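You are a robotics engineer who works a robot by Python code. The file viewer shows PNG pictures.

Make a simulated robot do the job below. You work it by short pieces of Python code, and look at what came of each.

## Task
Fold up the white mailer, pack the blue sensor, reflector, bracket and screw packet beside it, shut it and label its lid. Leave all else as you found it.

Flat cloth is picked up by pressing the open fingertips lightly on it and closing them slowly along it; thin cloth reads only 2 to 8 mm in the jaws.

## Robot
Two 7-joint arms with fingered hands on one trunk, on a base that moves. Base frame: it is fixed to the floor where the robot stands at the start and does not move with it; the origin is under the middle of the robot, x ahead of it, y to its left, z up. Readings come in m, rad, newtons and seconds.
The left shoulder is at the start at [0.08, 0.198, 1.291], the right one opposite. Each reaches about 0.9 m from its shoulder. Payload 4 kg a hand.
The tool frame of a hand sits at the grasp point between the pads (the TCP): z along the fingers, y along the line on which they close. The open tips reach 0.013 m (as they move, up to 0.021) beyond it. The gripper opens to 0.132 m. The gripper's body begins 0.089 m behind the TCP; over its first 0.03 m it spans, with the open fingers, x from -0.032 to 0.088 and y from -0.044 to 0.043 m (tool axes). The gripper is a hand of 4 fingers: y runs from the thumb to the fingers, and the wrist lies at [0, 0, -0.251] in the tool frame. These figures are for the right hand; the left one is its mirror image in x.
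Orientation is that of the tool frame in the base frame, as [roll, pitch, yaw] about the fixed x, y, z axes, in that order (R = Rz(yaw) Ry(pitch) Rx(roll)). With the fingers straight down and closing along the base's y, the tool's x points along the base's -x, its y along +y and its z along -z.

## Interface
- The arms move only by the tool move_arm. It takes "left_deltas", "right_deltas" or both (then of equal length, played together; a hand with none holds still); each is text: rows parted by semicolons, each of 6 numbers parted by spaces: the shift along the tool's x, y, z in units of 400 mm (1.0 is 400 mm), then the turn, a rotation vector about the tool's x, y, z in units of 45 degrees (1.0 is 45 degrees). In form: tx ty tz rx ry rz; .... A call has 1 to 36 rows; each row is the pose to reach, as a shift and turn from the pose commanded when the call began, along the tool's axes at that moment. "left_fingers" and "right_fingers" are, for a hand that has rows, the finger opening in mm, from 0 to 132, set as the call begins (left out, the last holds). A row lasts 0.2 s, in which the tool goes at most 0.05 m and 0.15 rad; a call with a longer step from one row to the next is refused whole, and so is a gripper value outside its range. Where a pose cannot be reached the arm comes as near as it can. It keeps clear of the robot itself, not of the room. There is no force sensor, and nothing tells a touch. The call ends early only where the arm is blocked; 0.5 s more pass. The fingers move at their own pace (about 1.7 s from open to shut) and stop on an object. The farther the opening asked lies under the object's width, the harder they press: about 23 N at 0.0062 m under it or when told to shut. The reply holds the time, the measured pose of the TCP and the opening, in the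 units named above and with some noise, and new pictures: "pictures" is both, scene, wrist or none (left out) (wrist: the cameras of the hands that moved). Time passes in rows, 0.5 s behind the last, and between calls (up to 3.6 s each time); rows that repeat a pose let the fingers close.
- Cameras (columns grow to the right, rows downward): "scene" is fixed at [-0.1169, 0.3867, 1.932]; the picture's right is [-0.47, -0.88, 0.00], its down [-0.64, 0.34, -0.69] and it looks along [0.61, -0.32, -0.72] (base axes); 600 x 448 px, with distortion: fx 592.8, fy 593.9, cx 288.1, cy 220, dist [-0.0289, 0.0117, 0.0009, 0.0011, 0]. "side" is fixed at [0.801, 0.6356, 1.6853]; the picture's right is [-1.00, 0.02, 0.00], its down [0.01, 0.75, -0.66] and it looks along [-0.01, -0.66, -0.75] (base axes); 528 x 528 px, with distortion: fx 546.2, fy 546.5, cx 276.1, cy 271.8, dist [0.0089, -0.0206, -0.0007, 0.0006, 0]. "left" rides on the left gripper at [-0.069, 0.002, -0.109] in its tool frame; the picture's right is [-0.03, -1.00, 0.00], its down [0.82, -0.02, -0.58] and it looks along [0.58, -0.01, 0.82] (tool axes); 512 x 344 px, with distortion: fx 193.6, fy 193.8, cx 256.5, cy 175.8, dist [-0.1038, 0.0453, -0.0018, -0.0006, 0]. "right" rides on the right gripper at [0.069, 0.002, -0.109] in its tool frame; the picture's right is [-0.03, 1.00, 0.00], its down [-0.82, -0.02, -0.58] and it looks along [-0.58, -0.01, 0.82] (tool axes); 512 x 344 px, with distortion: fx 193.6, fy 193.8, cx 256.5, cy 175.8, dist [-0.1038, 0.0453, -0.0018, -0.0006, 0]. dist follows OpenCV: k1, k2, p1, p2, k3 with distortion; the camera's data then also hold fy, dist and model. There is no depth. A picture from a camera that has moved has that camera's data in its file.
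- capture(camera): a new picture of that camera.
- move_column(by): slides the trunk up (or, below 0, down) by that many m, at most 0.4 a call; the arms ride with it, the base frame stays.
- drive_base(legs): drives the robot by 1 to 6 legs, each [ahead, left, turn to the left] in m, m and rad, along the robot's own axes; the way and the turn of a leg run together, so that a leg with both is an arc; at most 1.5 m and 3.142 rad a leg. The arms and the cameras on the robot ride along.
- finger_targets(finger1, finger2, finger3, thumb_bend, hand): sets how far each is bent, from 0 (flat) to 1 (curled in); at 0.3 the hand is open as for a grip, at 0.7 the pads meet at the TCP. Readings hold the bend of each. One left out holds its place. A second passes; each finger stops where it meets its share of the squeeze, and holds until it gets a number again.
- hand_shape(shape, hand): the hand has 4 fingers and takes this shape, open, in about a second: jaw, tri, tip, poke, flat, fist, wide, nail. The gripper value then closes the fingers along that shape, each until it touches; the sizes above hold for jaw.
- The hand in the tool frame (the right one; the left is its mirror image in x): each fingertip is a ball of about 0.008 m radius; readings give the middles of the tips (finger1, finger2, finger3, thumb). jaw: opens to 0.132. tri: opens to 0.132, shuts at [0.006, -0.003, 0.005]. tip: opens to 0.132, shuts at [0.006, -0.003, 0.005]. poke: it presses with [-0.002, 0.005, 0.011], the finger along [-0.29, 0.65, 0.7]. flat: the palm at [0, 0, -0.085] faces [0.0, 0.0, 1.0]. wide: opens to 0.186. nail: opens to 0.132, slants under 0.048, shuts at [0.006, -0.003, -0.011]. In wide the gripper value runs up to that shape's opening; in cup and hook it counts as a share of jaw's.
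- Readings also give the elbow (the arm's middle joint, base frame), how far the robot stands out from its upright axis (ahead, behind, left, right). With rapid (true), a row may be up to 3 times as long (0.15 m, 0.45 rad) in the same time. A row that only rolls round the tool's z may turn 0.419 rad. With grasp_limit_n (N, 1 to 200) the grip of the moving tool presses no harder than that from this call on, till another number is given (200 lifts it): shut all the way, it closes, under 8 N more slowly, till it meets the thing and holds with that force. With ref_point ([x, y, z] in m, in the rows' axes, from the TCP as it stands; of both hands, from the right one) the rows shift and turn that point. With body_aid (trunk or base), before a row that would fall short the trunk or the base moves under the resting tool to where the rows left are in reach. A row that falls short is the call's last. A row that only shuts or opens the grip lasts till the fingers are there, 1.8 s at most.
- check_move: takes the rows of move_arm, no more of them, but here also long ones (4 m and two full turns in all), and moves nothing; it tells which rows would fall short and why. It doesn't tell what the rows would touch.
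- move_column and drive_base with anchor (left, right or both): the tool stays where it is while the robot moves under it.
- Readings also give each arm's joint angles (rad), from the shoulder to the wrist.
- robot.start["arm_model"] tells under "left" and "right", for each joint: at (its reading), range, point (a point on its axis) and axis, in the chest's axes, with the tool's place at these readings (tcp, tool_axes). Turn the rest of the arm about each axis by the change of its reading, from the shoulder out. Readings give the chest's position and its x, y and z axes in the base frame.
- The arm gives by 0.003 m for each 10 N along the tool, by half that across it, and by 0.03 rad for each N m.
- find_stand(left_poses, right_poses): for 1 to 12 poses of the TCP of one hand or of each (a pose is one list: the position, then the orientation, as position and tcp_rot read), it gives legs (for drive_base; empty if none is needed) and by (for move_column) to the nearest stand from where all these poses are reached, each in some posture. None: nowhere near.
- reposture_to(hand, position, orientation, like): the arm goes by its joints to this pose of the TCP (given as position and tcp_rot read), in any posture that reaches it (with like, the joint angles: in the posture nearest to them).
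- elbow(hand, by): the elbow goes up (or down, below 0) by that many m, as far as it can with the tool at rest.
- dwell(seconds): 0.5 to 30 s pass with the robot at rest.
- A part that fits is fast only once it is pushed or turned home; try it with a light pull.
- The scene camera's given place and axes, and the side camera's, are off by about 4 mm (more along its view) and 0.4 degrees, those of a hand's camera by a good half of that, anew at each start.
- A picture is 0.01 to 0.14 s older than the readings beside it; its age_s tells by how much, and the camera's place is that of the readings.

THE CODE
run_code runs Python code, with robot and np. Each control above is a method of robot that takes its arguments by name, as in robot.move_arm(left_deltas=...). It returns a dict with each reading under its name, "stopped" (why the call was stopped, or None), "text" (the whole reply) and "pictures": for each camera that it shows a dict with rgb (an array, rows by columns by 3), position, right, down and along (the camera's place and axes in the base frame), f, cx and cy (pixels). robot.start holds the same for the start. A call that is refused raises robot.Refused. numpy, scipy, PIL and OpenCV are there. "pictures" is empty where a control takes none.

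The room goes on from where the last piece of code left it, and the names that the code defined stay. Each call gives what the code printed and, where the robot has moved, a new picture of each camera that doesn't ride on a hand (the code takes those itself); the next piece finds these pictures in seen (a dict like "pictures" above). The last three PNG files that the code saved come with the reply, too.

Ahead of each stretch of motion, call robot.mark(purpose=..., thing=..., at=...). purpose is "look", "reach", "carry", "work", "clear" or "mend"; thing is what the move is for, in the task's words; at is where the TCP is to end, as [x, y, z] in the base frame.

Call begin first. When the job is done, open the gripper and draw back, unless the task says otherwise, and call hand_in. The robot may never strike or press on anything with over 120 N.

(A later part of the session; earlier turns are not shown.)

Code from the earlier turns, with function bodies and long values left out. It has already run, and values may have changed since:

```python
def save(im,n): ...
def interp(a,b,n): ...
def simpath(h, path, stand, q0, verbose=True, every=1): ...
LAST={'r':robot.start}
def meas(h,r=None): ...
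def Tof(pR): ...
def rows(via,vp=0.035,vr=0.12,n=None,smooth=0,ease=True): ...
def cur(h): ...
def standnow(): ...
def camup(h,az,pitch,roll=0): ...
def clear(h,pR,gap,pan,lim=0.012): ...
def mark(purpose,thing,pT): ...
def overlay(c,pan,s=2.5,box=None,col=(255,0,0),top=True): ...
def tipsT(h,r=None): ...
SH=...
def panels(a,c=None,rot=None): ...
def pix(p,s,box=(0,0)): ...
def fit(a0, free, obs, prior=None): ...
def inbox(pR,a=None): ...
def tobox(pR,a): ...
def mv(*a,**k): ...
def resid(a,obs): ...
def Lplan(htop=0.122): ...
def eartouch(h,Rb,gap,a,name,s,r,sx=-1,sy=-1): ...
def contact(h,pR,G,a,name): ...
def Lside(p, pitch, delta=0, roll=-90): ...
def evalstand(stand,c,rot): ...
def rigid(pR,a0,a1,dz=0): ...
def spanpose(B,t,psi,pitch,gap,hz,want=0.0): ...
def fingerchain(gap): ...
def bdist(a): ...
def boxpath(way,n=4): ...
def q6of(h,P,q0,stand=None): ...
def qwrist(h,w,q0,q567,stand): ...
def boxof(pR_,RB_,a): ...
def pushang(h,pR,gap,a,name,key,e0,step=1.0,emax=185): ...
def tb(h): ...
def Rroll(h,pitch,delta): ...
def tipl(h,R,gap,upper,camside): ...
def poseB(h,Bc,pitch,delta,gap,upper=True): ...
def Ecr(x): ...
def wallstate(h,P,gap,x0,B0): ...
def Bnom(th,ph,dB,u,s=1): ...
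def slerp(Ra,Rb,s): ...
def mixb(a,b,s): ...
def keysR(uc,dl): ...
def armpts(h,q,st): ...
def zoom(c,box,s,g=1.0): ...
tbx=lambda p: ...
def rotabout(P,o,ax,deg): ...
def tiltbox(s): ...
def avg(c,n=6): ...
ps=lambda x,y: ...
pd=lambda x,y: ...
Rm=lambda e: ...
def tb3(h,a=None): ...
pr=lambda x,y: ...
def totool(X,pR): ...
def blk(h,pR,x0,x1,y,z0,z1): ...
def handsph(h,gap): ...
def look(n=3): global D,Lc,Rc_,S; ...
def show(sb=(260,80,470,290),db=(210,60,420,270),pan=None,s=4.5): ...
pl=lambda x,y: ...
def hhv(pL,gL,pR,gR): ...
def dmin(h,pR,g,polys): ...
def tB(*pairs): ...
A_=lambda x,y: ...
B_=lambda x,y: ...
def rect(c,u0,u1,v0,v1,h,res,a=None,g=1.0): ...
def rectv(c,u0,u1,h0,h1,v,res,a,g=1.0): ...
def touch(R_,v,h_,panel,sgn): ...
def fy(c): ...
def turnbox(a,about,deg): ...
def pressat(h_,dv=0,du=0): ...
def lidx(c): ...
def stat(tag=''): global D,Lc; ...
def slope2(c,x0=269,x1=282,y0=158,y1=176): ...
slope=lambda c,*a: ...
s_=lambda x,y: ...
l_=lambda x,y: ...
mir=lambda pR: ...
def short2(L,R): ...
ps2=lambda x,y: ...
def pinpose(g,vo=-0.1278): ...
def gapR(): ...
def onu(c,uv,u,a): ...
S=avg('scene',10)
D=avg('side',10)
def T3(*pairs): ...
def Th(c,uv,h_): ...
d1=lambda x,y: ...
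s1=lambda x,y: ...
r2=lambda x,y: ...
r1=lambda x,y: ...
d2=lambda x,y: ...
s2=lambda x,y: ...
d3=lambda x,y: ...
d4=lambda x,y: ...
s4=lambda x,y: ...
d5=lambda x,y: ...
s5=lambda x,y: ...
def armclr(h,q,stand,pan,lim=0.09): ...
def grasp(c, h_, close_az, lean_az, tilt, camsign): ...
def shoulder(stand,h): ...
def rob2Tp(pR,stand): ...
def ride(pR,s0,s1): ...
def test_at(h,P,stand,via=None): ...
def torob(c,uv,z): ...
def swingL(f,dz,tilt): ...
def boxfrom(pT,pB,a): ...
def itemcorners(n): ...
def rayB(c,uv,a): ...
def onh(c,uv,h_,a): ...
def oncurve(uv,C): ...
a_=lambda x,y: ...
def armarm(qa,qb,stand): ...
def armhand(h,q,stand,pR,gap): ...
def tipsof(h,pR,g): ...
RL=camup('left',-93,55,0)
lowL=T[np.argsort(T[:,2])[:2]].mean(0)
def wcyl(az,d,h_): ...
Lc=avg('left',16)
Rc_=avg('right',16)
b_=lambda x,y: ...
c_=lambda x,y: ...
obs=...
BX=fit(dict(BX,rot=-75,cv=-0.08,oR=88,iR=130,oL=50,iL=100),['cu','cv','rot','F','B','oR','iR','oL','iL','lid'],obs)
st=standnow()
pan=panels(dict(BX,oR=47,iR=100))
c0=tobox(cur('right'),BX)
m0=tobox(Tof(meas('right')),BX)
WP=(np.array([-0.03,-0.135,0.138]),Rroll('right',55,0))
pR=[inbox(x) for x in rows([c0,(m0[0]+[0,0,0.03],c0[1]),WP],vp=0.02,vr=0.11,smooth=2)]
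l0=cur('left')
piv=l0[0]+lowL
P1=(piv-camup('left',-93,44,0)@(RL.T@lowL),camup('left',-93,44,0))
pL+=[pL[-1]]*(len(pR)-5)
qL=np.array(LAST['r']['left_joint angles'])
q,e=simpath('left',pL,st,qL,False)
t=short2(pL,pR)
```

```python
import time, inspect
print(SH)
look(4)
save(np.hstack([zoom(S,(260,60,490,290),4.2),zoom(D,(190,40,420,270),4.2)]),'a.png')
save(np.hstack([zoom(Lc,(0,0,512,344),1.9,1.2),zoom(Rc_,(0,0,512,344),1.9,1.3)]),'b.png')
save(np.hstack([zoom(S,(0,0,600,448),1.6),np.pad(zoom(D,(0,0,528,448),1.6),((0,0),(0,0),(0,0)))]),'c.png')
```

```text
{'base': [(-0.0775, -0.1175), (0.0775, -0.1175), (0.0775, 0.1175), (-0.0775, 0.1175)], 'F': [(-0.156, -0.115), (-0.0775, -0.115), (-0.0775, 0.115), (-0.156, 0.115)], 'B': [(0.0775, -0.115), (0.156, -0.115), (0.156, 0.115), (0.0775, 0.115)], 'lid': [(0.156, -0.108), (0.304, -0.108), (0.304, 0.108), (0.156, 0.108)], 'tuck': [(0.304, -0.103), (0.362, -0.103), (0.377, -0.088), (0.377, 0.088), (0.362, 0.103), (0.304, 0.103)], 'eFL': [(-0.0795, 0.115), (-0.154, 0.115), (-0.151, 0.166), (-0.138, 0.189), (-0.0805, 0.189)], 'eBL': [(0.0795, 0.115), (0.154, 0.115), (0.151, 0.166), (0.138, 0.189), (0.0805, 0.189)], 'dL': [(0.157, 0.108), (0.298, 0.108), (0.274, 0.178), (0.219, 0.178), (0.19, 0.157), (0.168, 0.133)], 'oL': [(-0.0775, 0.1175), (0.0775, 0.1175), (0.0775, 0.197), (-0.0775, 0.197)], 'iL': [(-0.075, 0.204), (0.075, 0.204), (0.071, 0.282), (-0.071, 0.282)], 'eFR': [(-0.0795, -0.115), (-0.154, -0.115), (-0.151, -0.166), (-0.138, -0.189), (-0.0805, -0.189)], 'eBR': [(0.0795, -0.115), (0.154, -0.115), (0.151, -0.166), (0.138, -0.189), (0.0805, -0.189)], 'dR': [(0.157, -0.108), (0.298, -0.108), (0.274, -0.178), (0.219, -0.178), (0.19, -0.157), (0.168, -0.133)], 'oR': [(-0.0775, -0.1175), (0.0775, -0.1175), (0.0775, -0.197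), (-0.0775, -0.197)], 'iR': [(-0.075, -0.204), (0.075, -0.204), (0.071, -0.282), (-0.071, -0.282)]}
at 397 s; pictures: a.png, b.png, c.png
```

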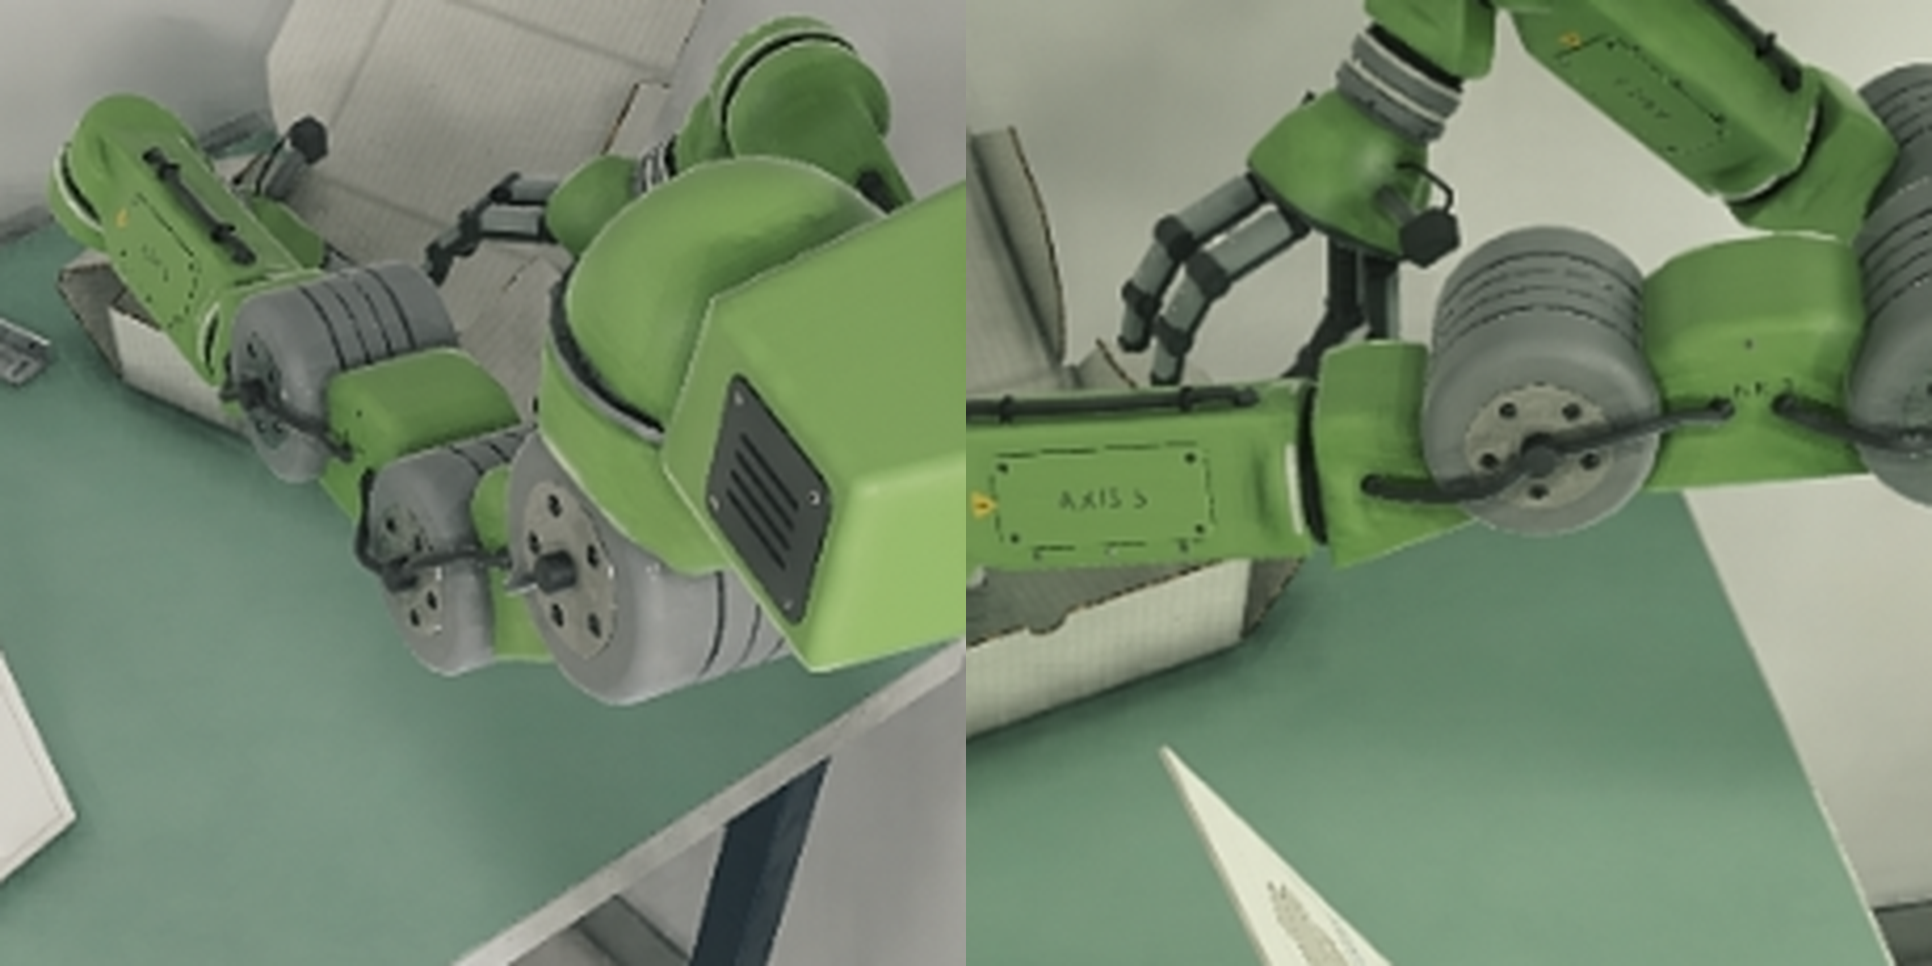

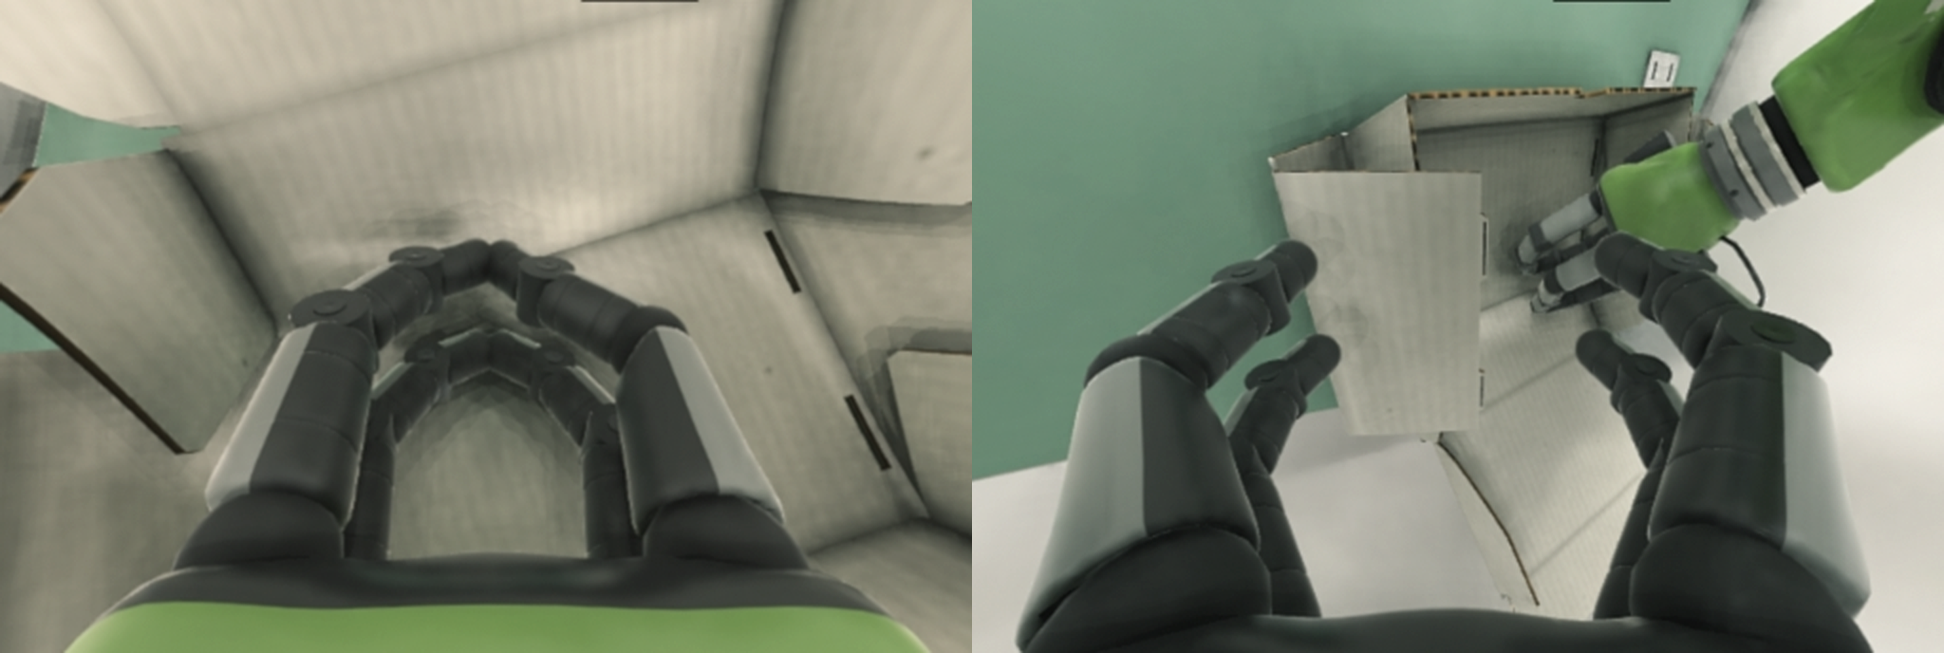

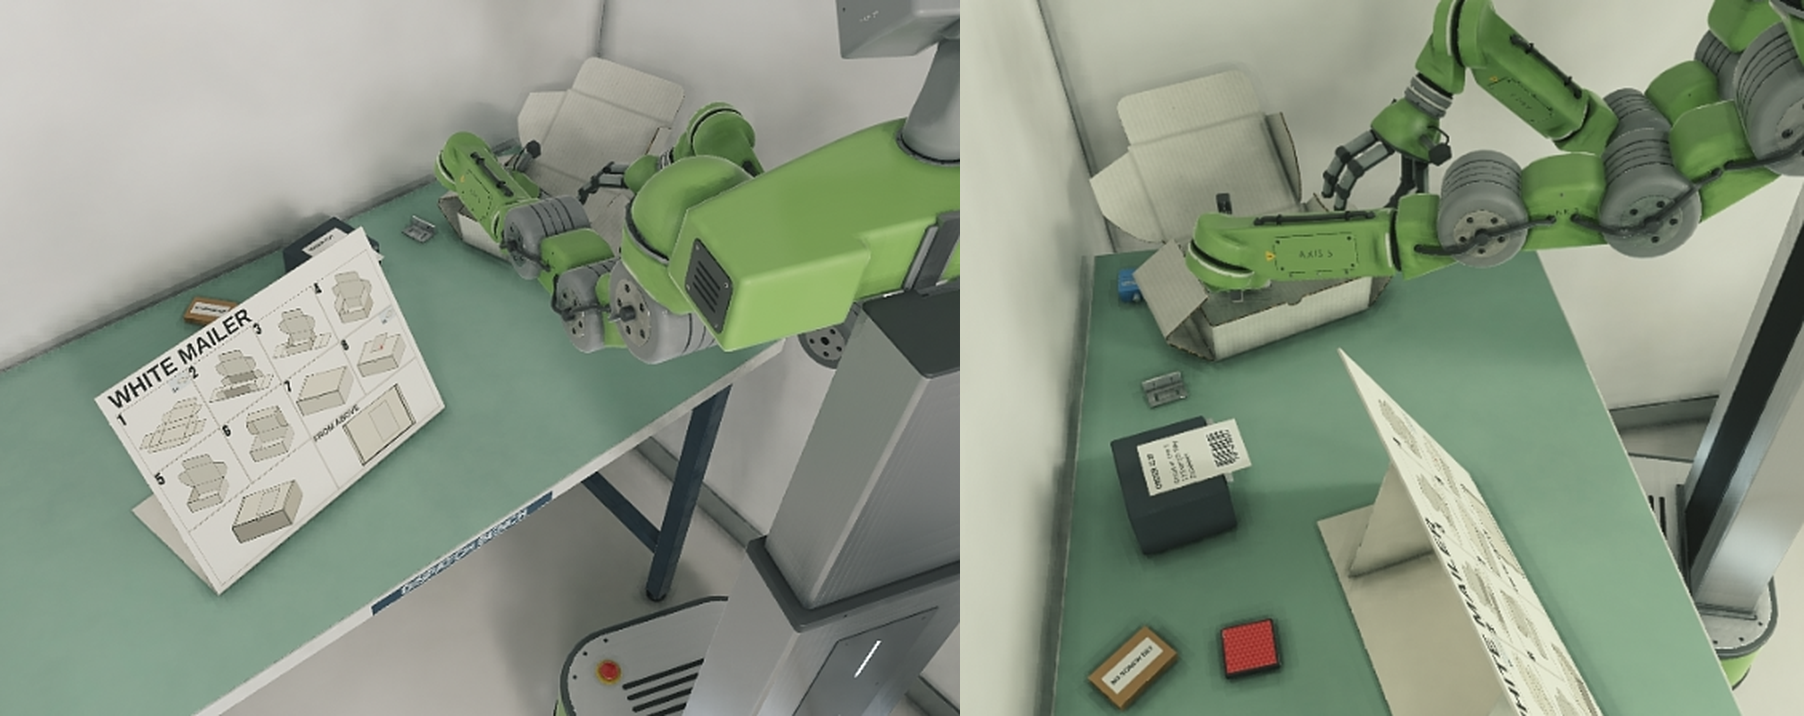

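```python
a=dict(BX,B=65,oR=52,iR=115)
pan=panels(a)
save(np.hstack([overlay(S,pan,5,(250,20,450,210)),overlay(D,pan,5,(70,30,270,220))]),'a.png')
save(overlay(Rc_,pan,3.7,(0,0,512,344)),'b.png')
save(overlay(Lc,pan,3.7,(0,0,512,344)),'c.png')
```

```text
at 397 s; pictures: a.png, b.png, c.png
```

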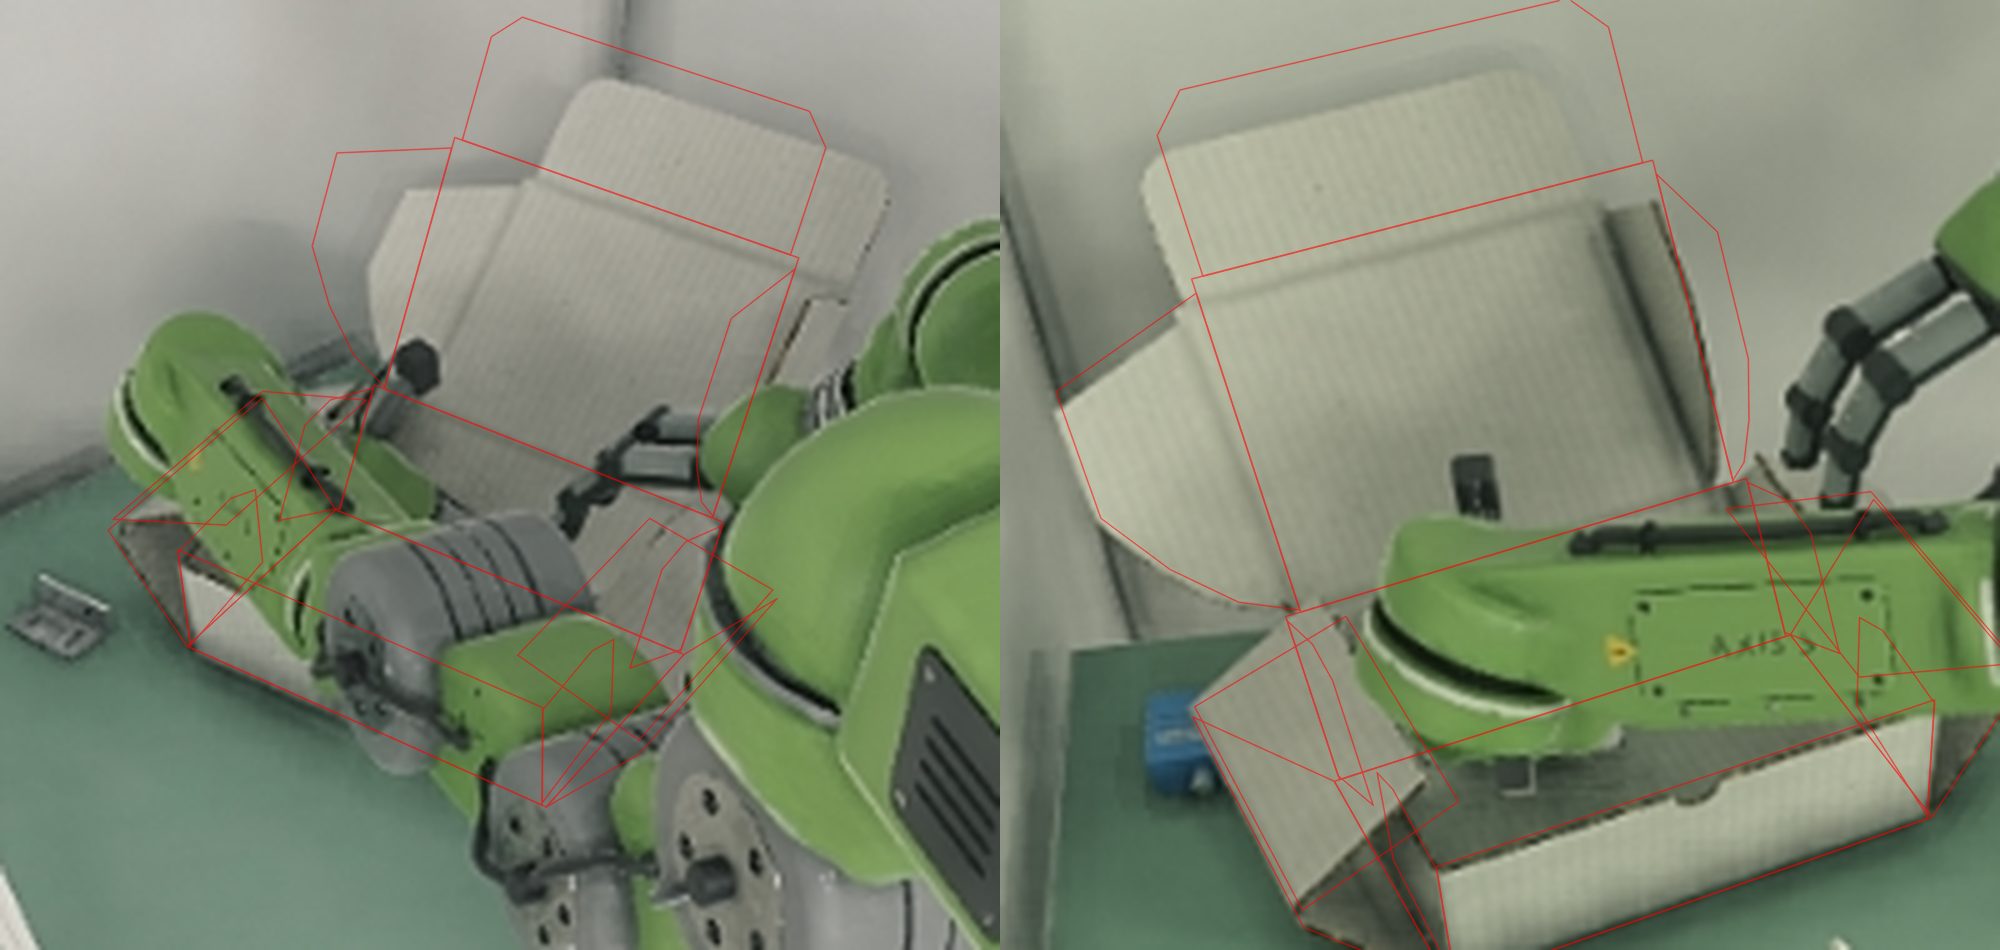

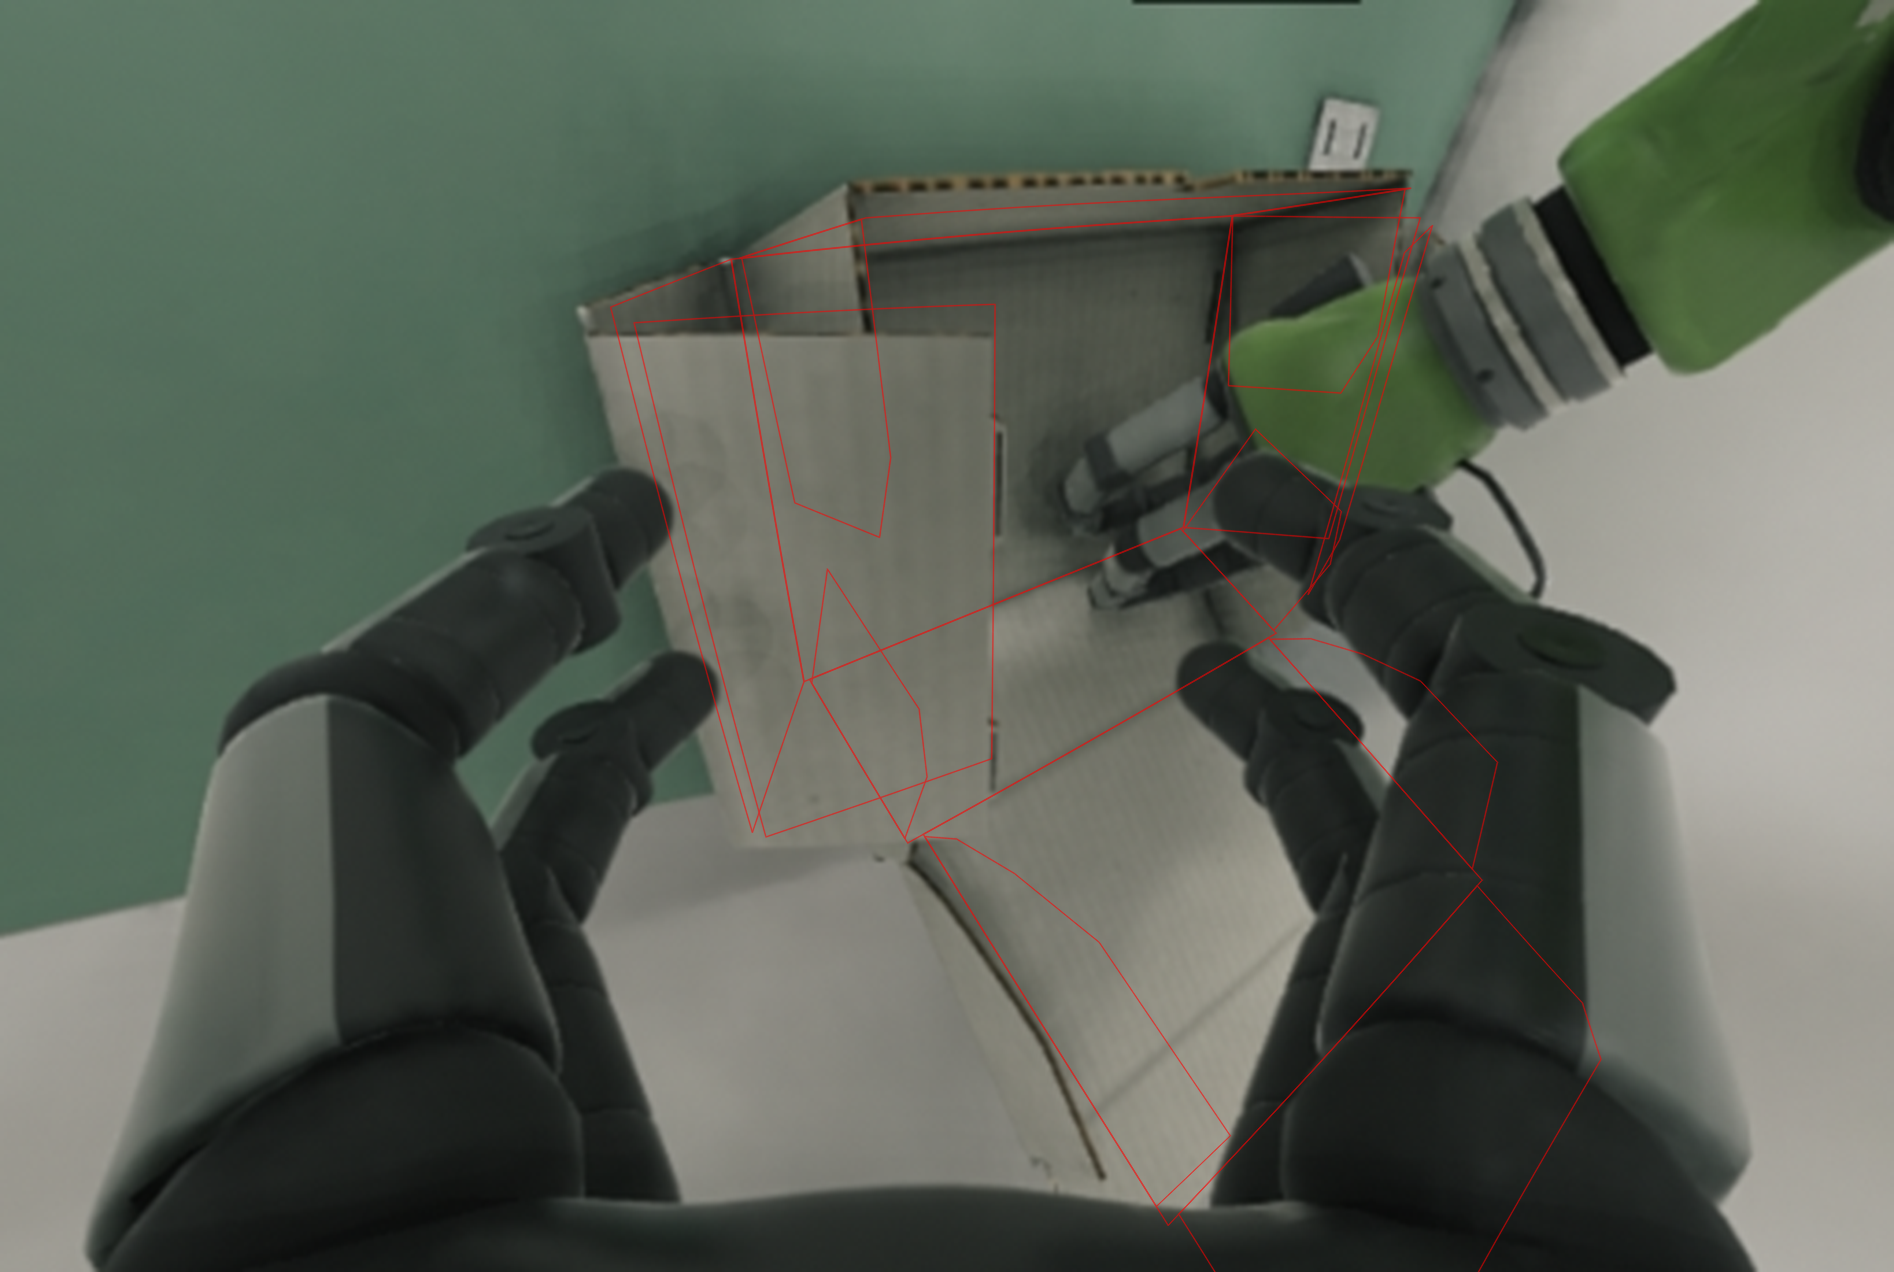

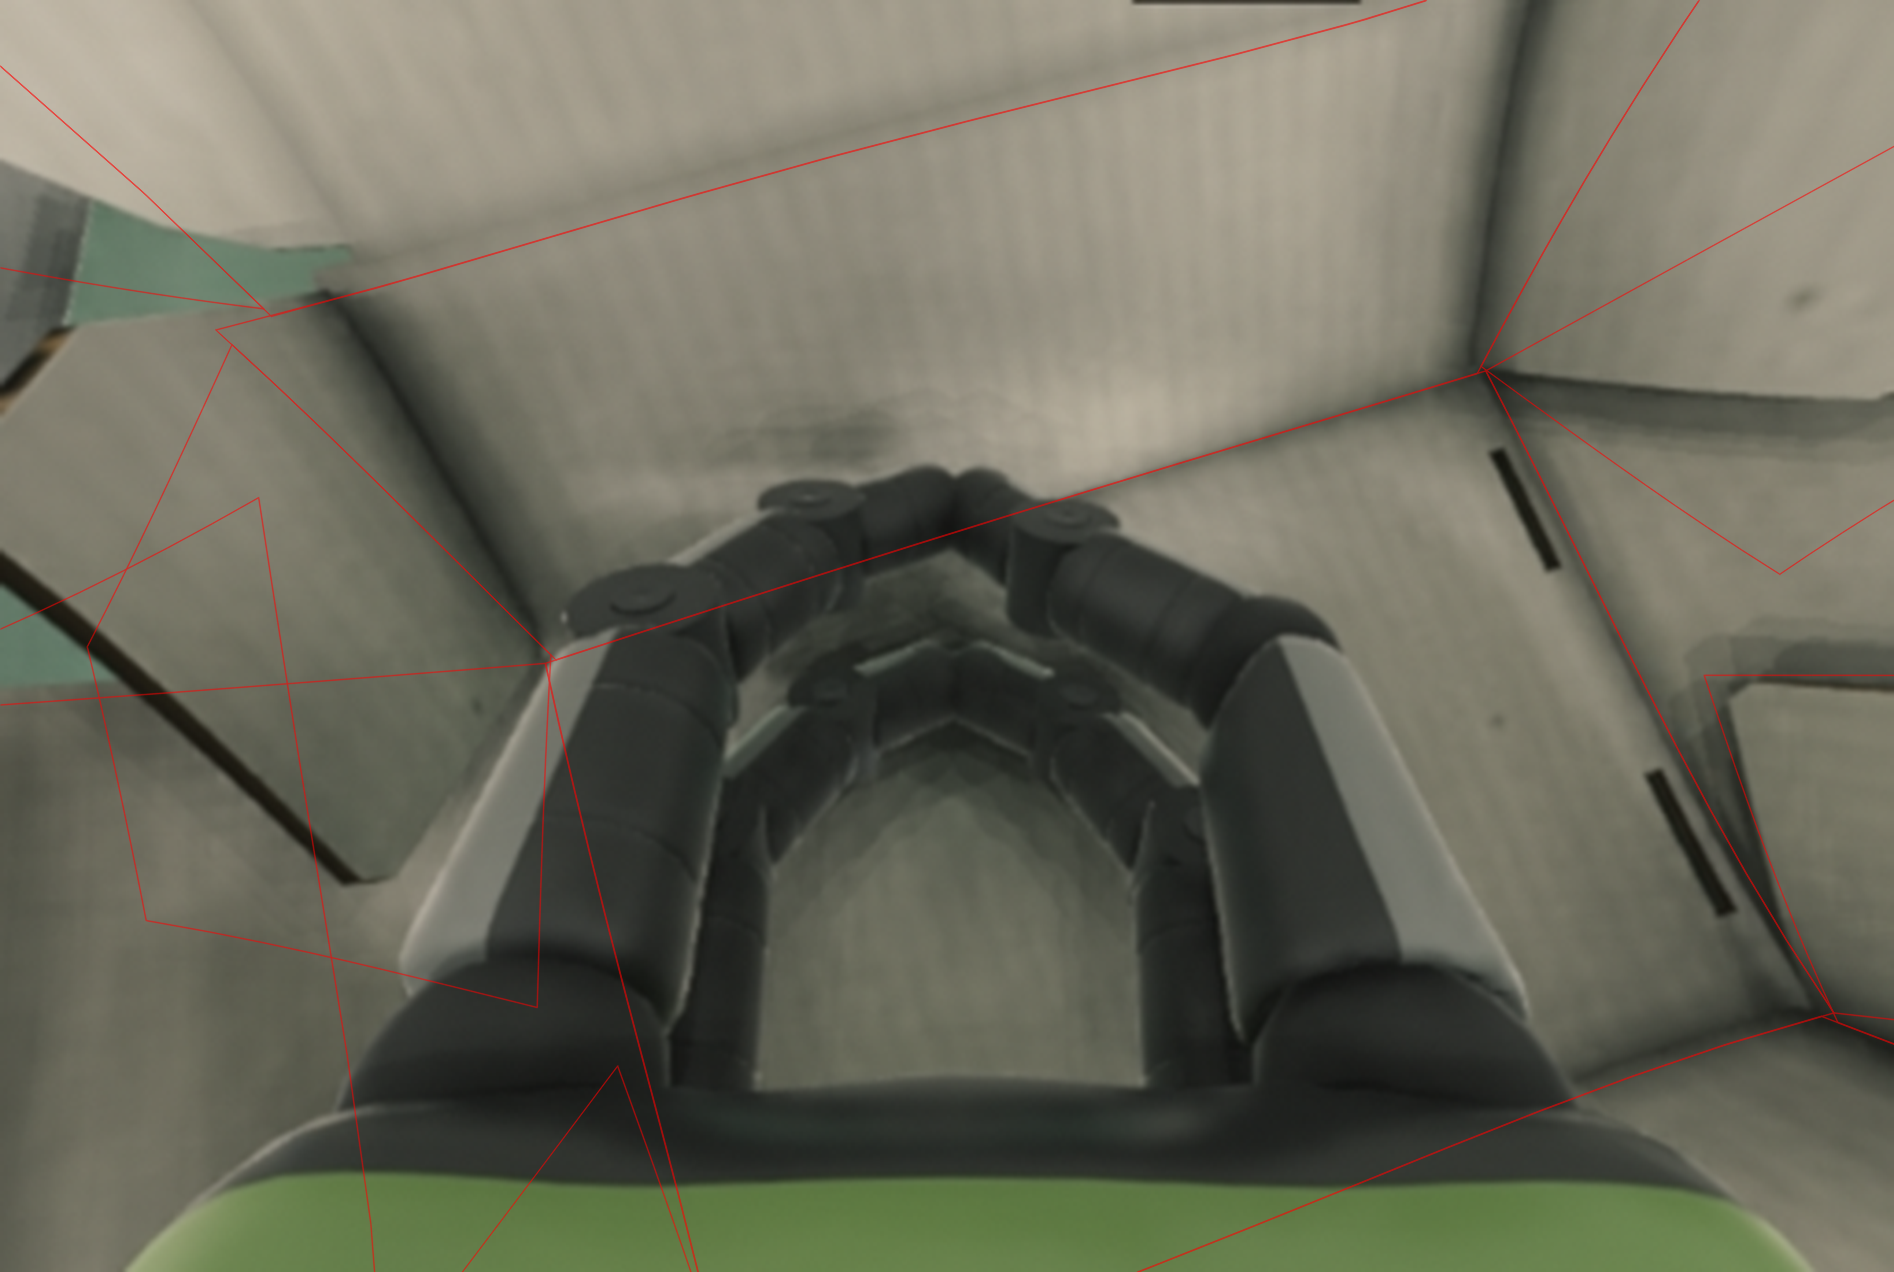

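```python
r_=lambda x,y:pix((x,y),3.7); s_=lambda x,y:pix((x,y),5,(250,20)); d_=lambda x,y:pix((x-1000,y),5,(70,30))
obs=[(Rc_,r_(850,185),'F',(-0.156,-0.115)),(Rc_,r_(1410,172),'F',(-0.156,0.115)),(Rc_,r_(728,262),'base',(-0.0775,-0.1175)),
(Rc_,r_(581,308),'oR',(-0.0775,-0.197)),(Rc_,r_(588,335),'iR',(-0.075,-0.204)),(Rc_,r_(992,336),'iR',(-0.071,-0.282)),(Rc_,r_(986,845),'iR',(0.071,-0.282)),(Rc_,r_(735,847),'iR',(0.075,-0.204)),
(Rc_,r_(913,846),'lid',(0.156,-0.108)),(Rc_,r_(1102,1177),'dR',(0.274,-0.178)),
(Lc,r_(318,283),'B',(0.156,0.115)),(Lc,r_(1475,368),'base',(0.0775,-0.1175)),(Lc,r_(545,655),'base',(0.0775,0.1175)),(Lc,r_(1830,1015),'base',(-0.0775,-0.1175)),
(S,s_(527,180),'lid',(0.304,0.108)),(S,s_(848,295),'lid',(0.304,-0.108)),(S,s_(405,188),'dL',(0.274,0.178)),(S,s_(180,563),'F',(-0.156,0.115)),(S,s_(190,647),'base',(-0.0775,0.1175)),
(D,d_(1180,312),'lid',(0.304,0.108)),(D,d_(1603,205),'lid',(0.304,-0.108)),(D,d_(1055,413),'dL',(0.274,0.178)),(D,d_(1440,872),'F',(-0.156,0.115)),(D,d_(1933,708),'F',(-0.156,-0.115)),(D,d_(1930,815),'base',(-0.0775,-0.1175)),
(D,d_(1655,203),'dR',(0.274,-0.178)),(D,d_(1425,778),'iL',(-0.071,0.282)),(D,d_(1295,905),'iL',(-0.075,0.204)),(D,d_(1192,707),'iL',(0.075,0.204)),(D,d_(1290,618),'iL',(0.071,0.282))]
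a=fit(dict(BX,B=52,oR=52,iR=110,F=76),['cu','cv','rot','F','B','lid','oR','iR','oL','iL','dR','dL'],obs)
print(resid(a,obs))
pan=panels(a)
save(np.hstack([overlay(S,pan,5,(250,20,450,210)),overlay(D,pan,5,(70,30,270,220))]),'a.png')
save(overlay(Rc_,pan,3.7,(0,0,512,344)),'b.png')
save(overlay(Lc,pan,3.7,(0,0,512,344)),'c.png')
```

```text
{'cu': (0.2898, 0.0005), 'cv': (-0.0822, 0.0005), 'rot': (-73.7457, 0.1347), 'F': (76.2765, 0.706), 'B': (45.7636, 1.5434), 'lid': (-10.1664, 2.479), 'oR': (47.1744, 0.5605), 'iR': (93.4247, 1.4191), 'oL': (42.981, 0.8673), 'iL': (102.9126, 1.675), 'dR': (88.8242, 1.1799), 'dL': (-3.0573, 3.3435)} rms 0.97 max 3.74
[('F', (-0.156, -0.115), np.float64(1.7)), ('F', (-0.156, 0.115), np.float64(0.3)), ('base', (-0.0775, -0.1175), np.float64(0.5)), ('oR', (-0.0775, -0.197), np.float64(0.9)), ('iR', (-0.075, -0.204), np.float64(1.4)), ('iR', (-0.071, -0.282), np.float64(0.9)), ('iR', (0.071, -0.282), np.float64(0.1)), ('iR', (0.075, -0.204), np.float64(1.9)), ('lid', (0.156, -0.108), np.float64(4.3)), ('dR', (0.274, -0.178), np.float64(1.0)), ('B', (0.156, 0.115), np.float64(2.6)), ('base', (0.0775, -0.1175), np.float64(2.7)), ('base', (0.0775, 0.1175), np.float64(0.6)), ('base', (-0.0775, -0.1175), np.float64(1.6)), ('lid', (0.304, 0.108), np.float64(5.0)), ('lid', (0.304, -0.108), np.float64(2.1)), ('dL', (0.274, 0.178), np.float64(3.6)), ('F', (-0.156, 0.115), np.float64(5.5)), ('base', (-0.0775, 0.1175), np.float64(1.5)), ('lid', (0.304, 0.108), np.float64(4.2)), ('lid', (0.304, -0.108), np.float64(1.7)), ('dL', (0.274, 0.178), np.float64(4.3)), ('F', (-0.156, 0.115), np.float64(1.3)), ('F', (-0.156, -0.115), np.float64(3.4)), ('base', (-0.0775, -0.1175), np.float64(0.8)), ('dR', (0.274, -0.178), np.float64(5.2)), ('iL', (-0.071, 0.282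), np.float64(3.1)), ('iL', (-0.075, 0.204), np.float64(5.6)), ('iL', (0.075, 0.204), np.float64(4.2)), ('iL', (0.071, 0.282), np.float64(12.7))]
at 397 s; pictures: a.png, b.png, c.png
```

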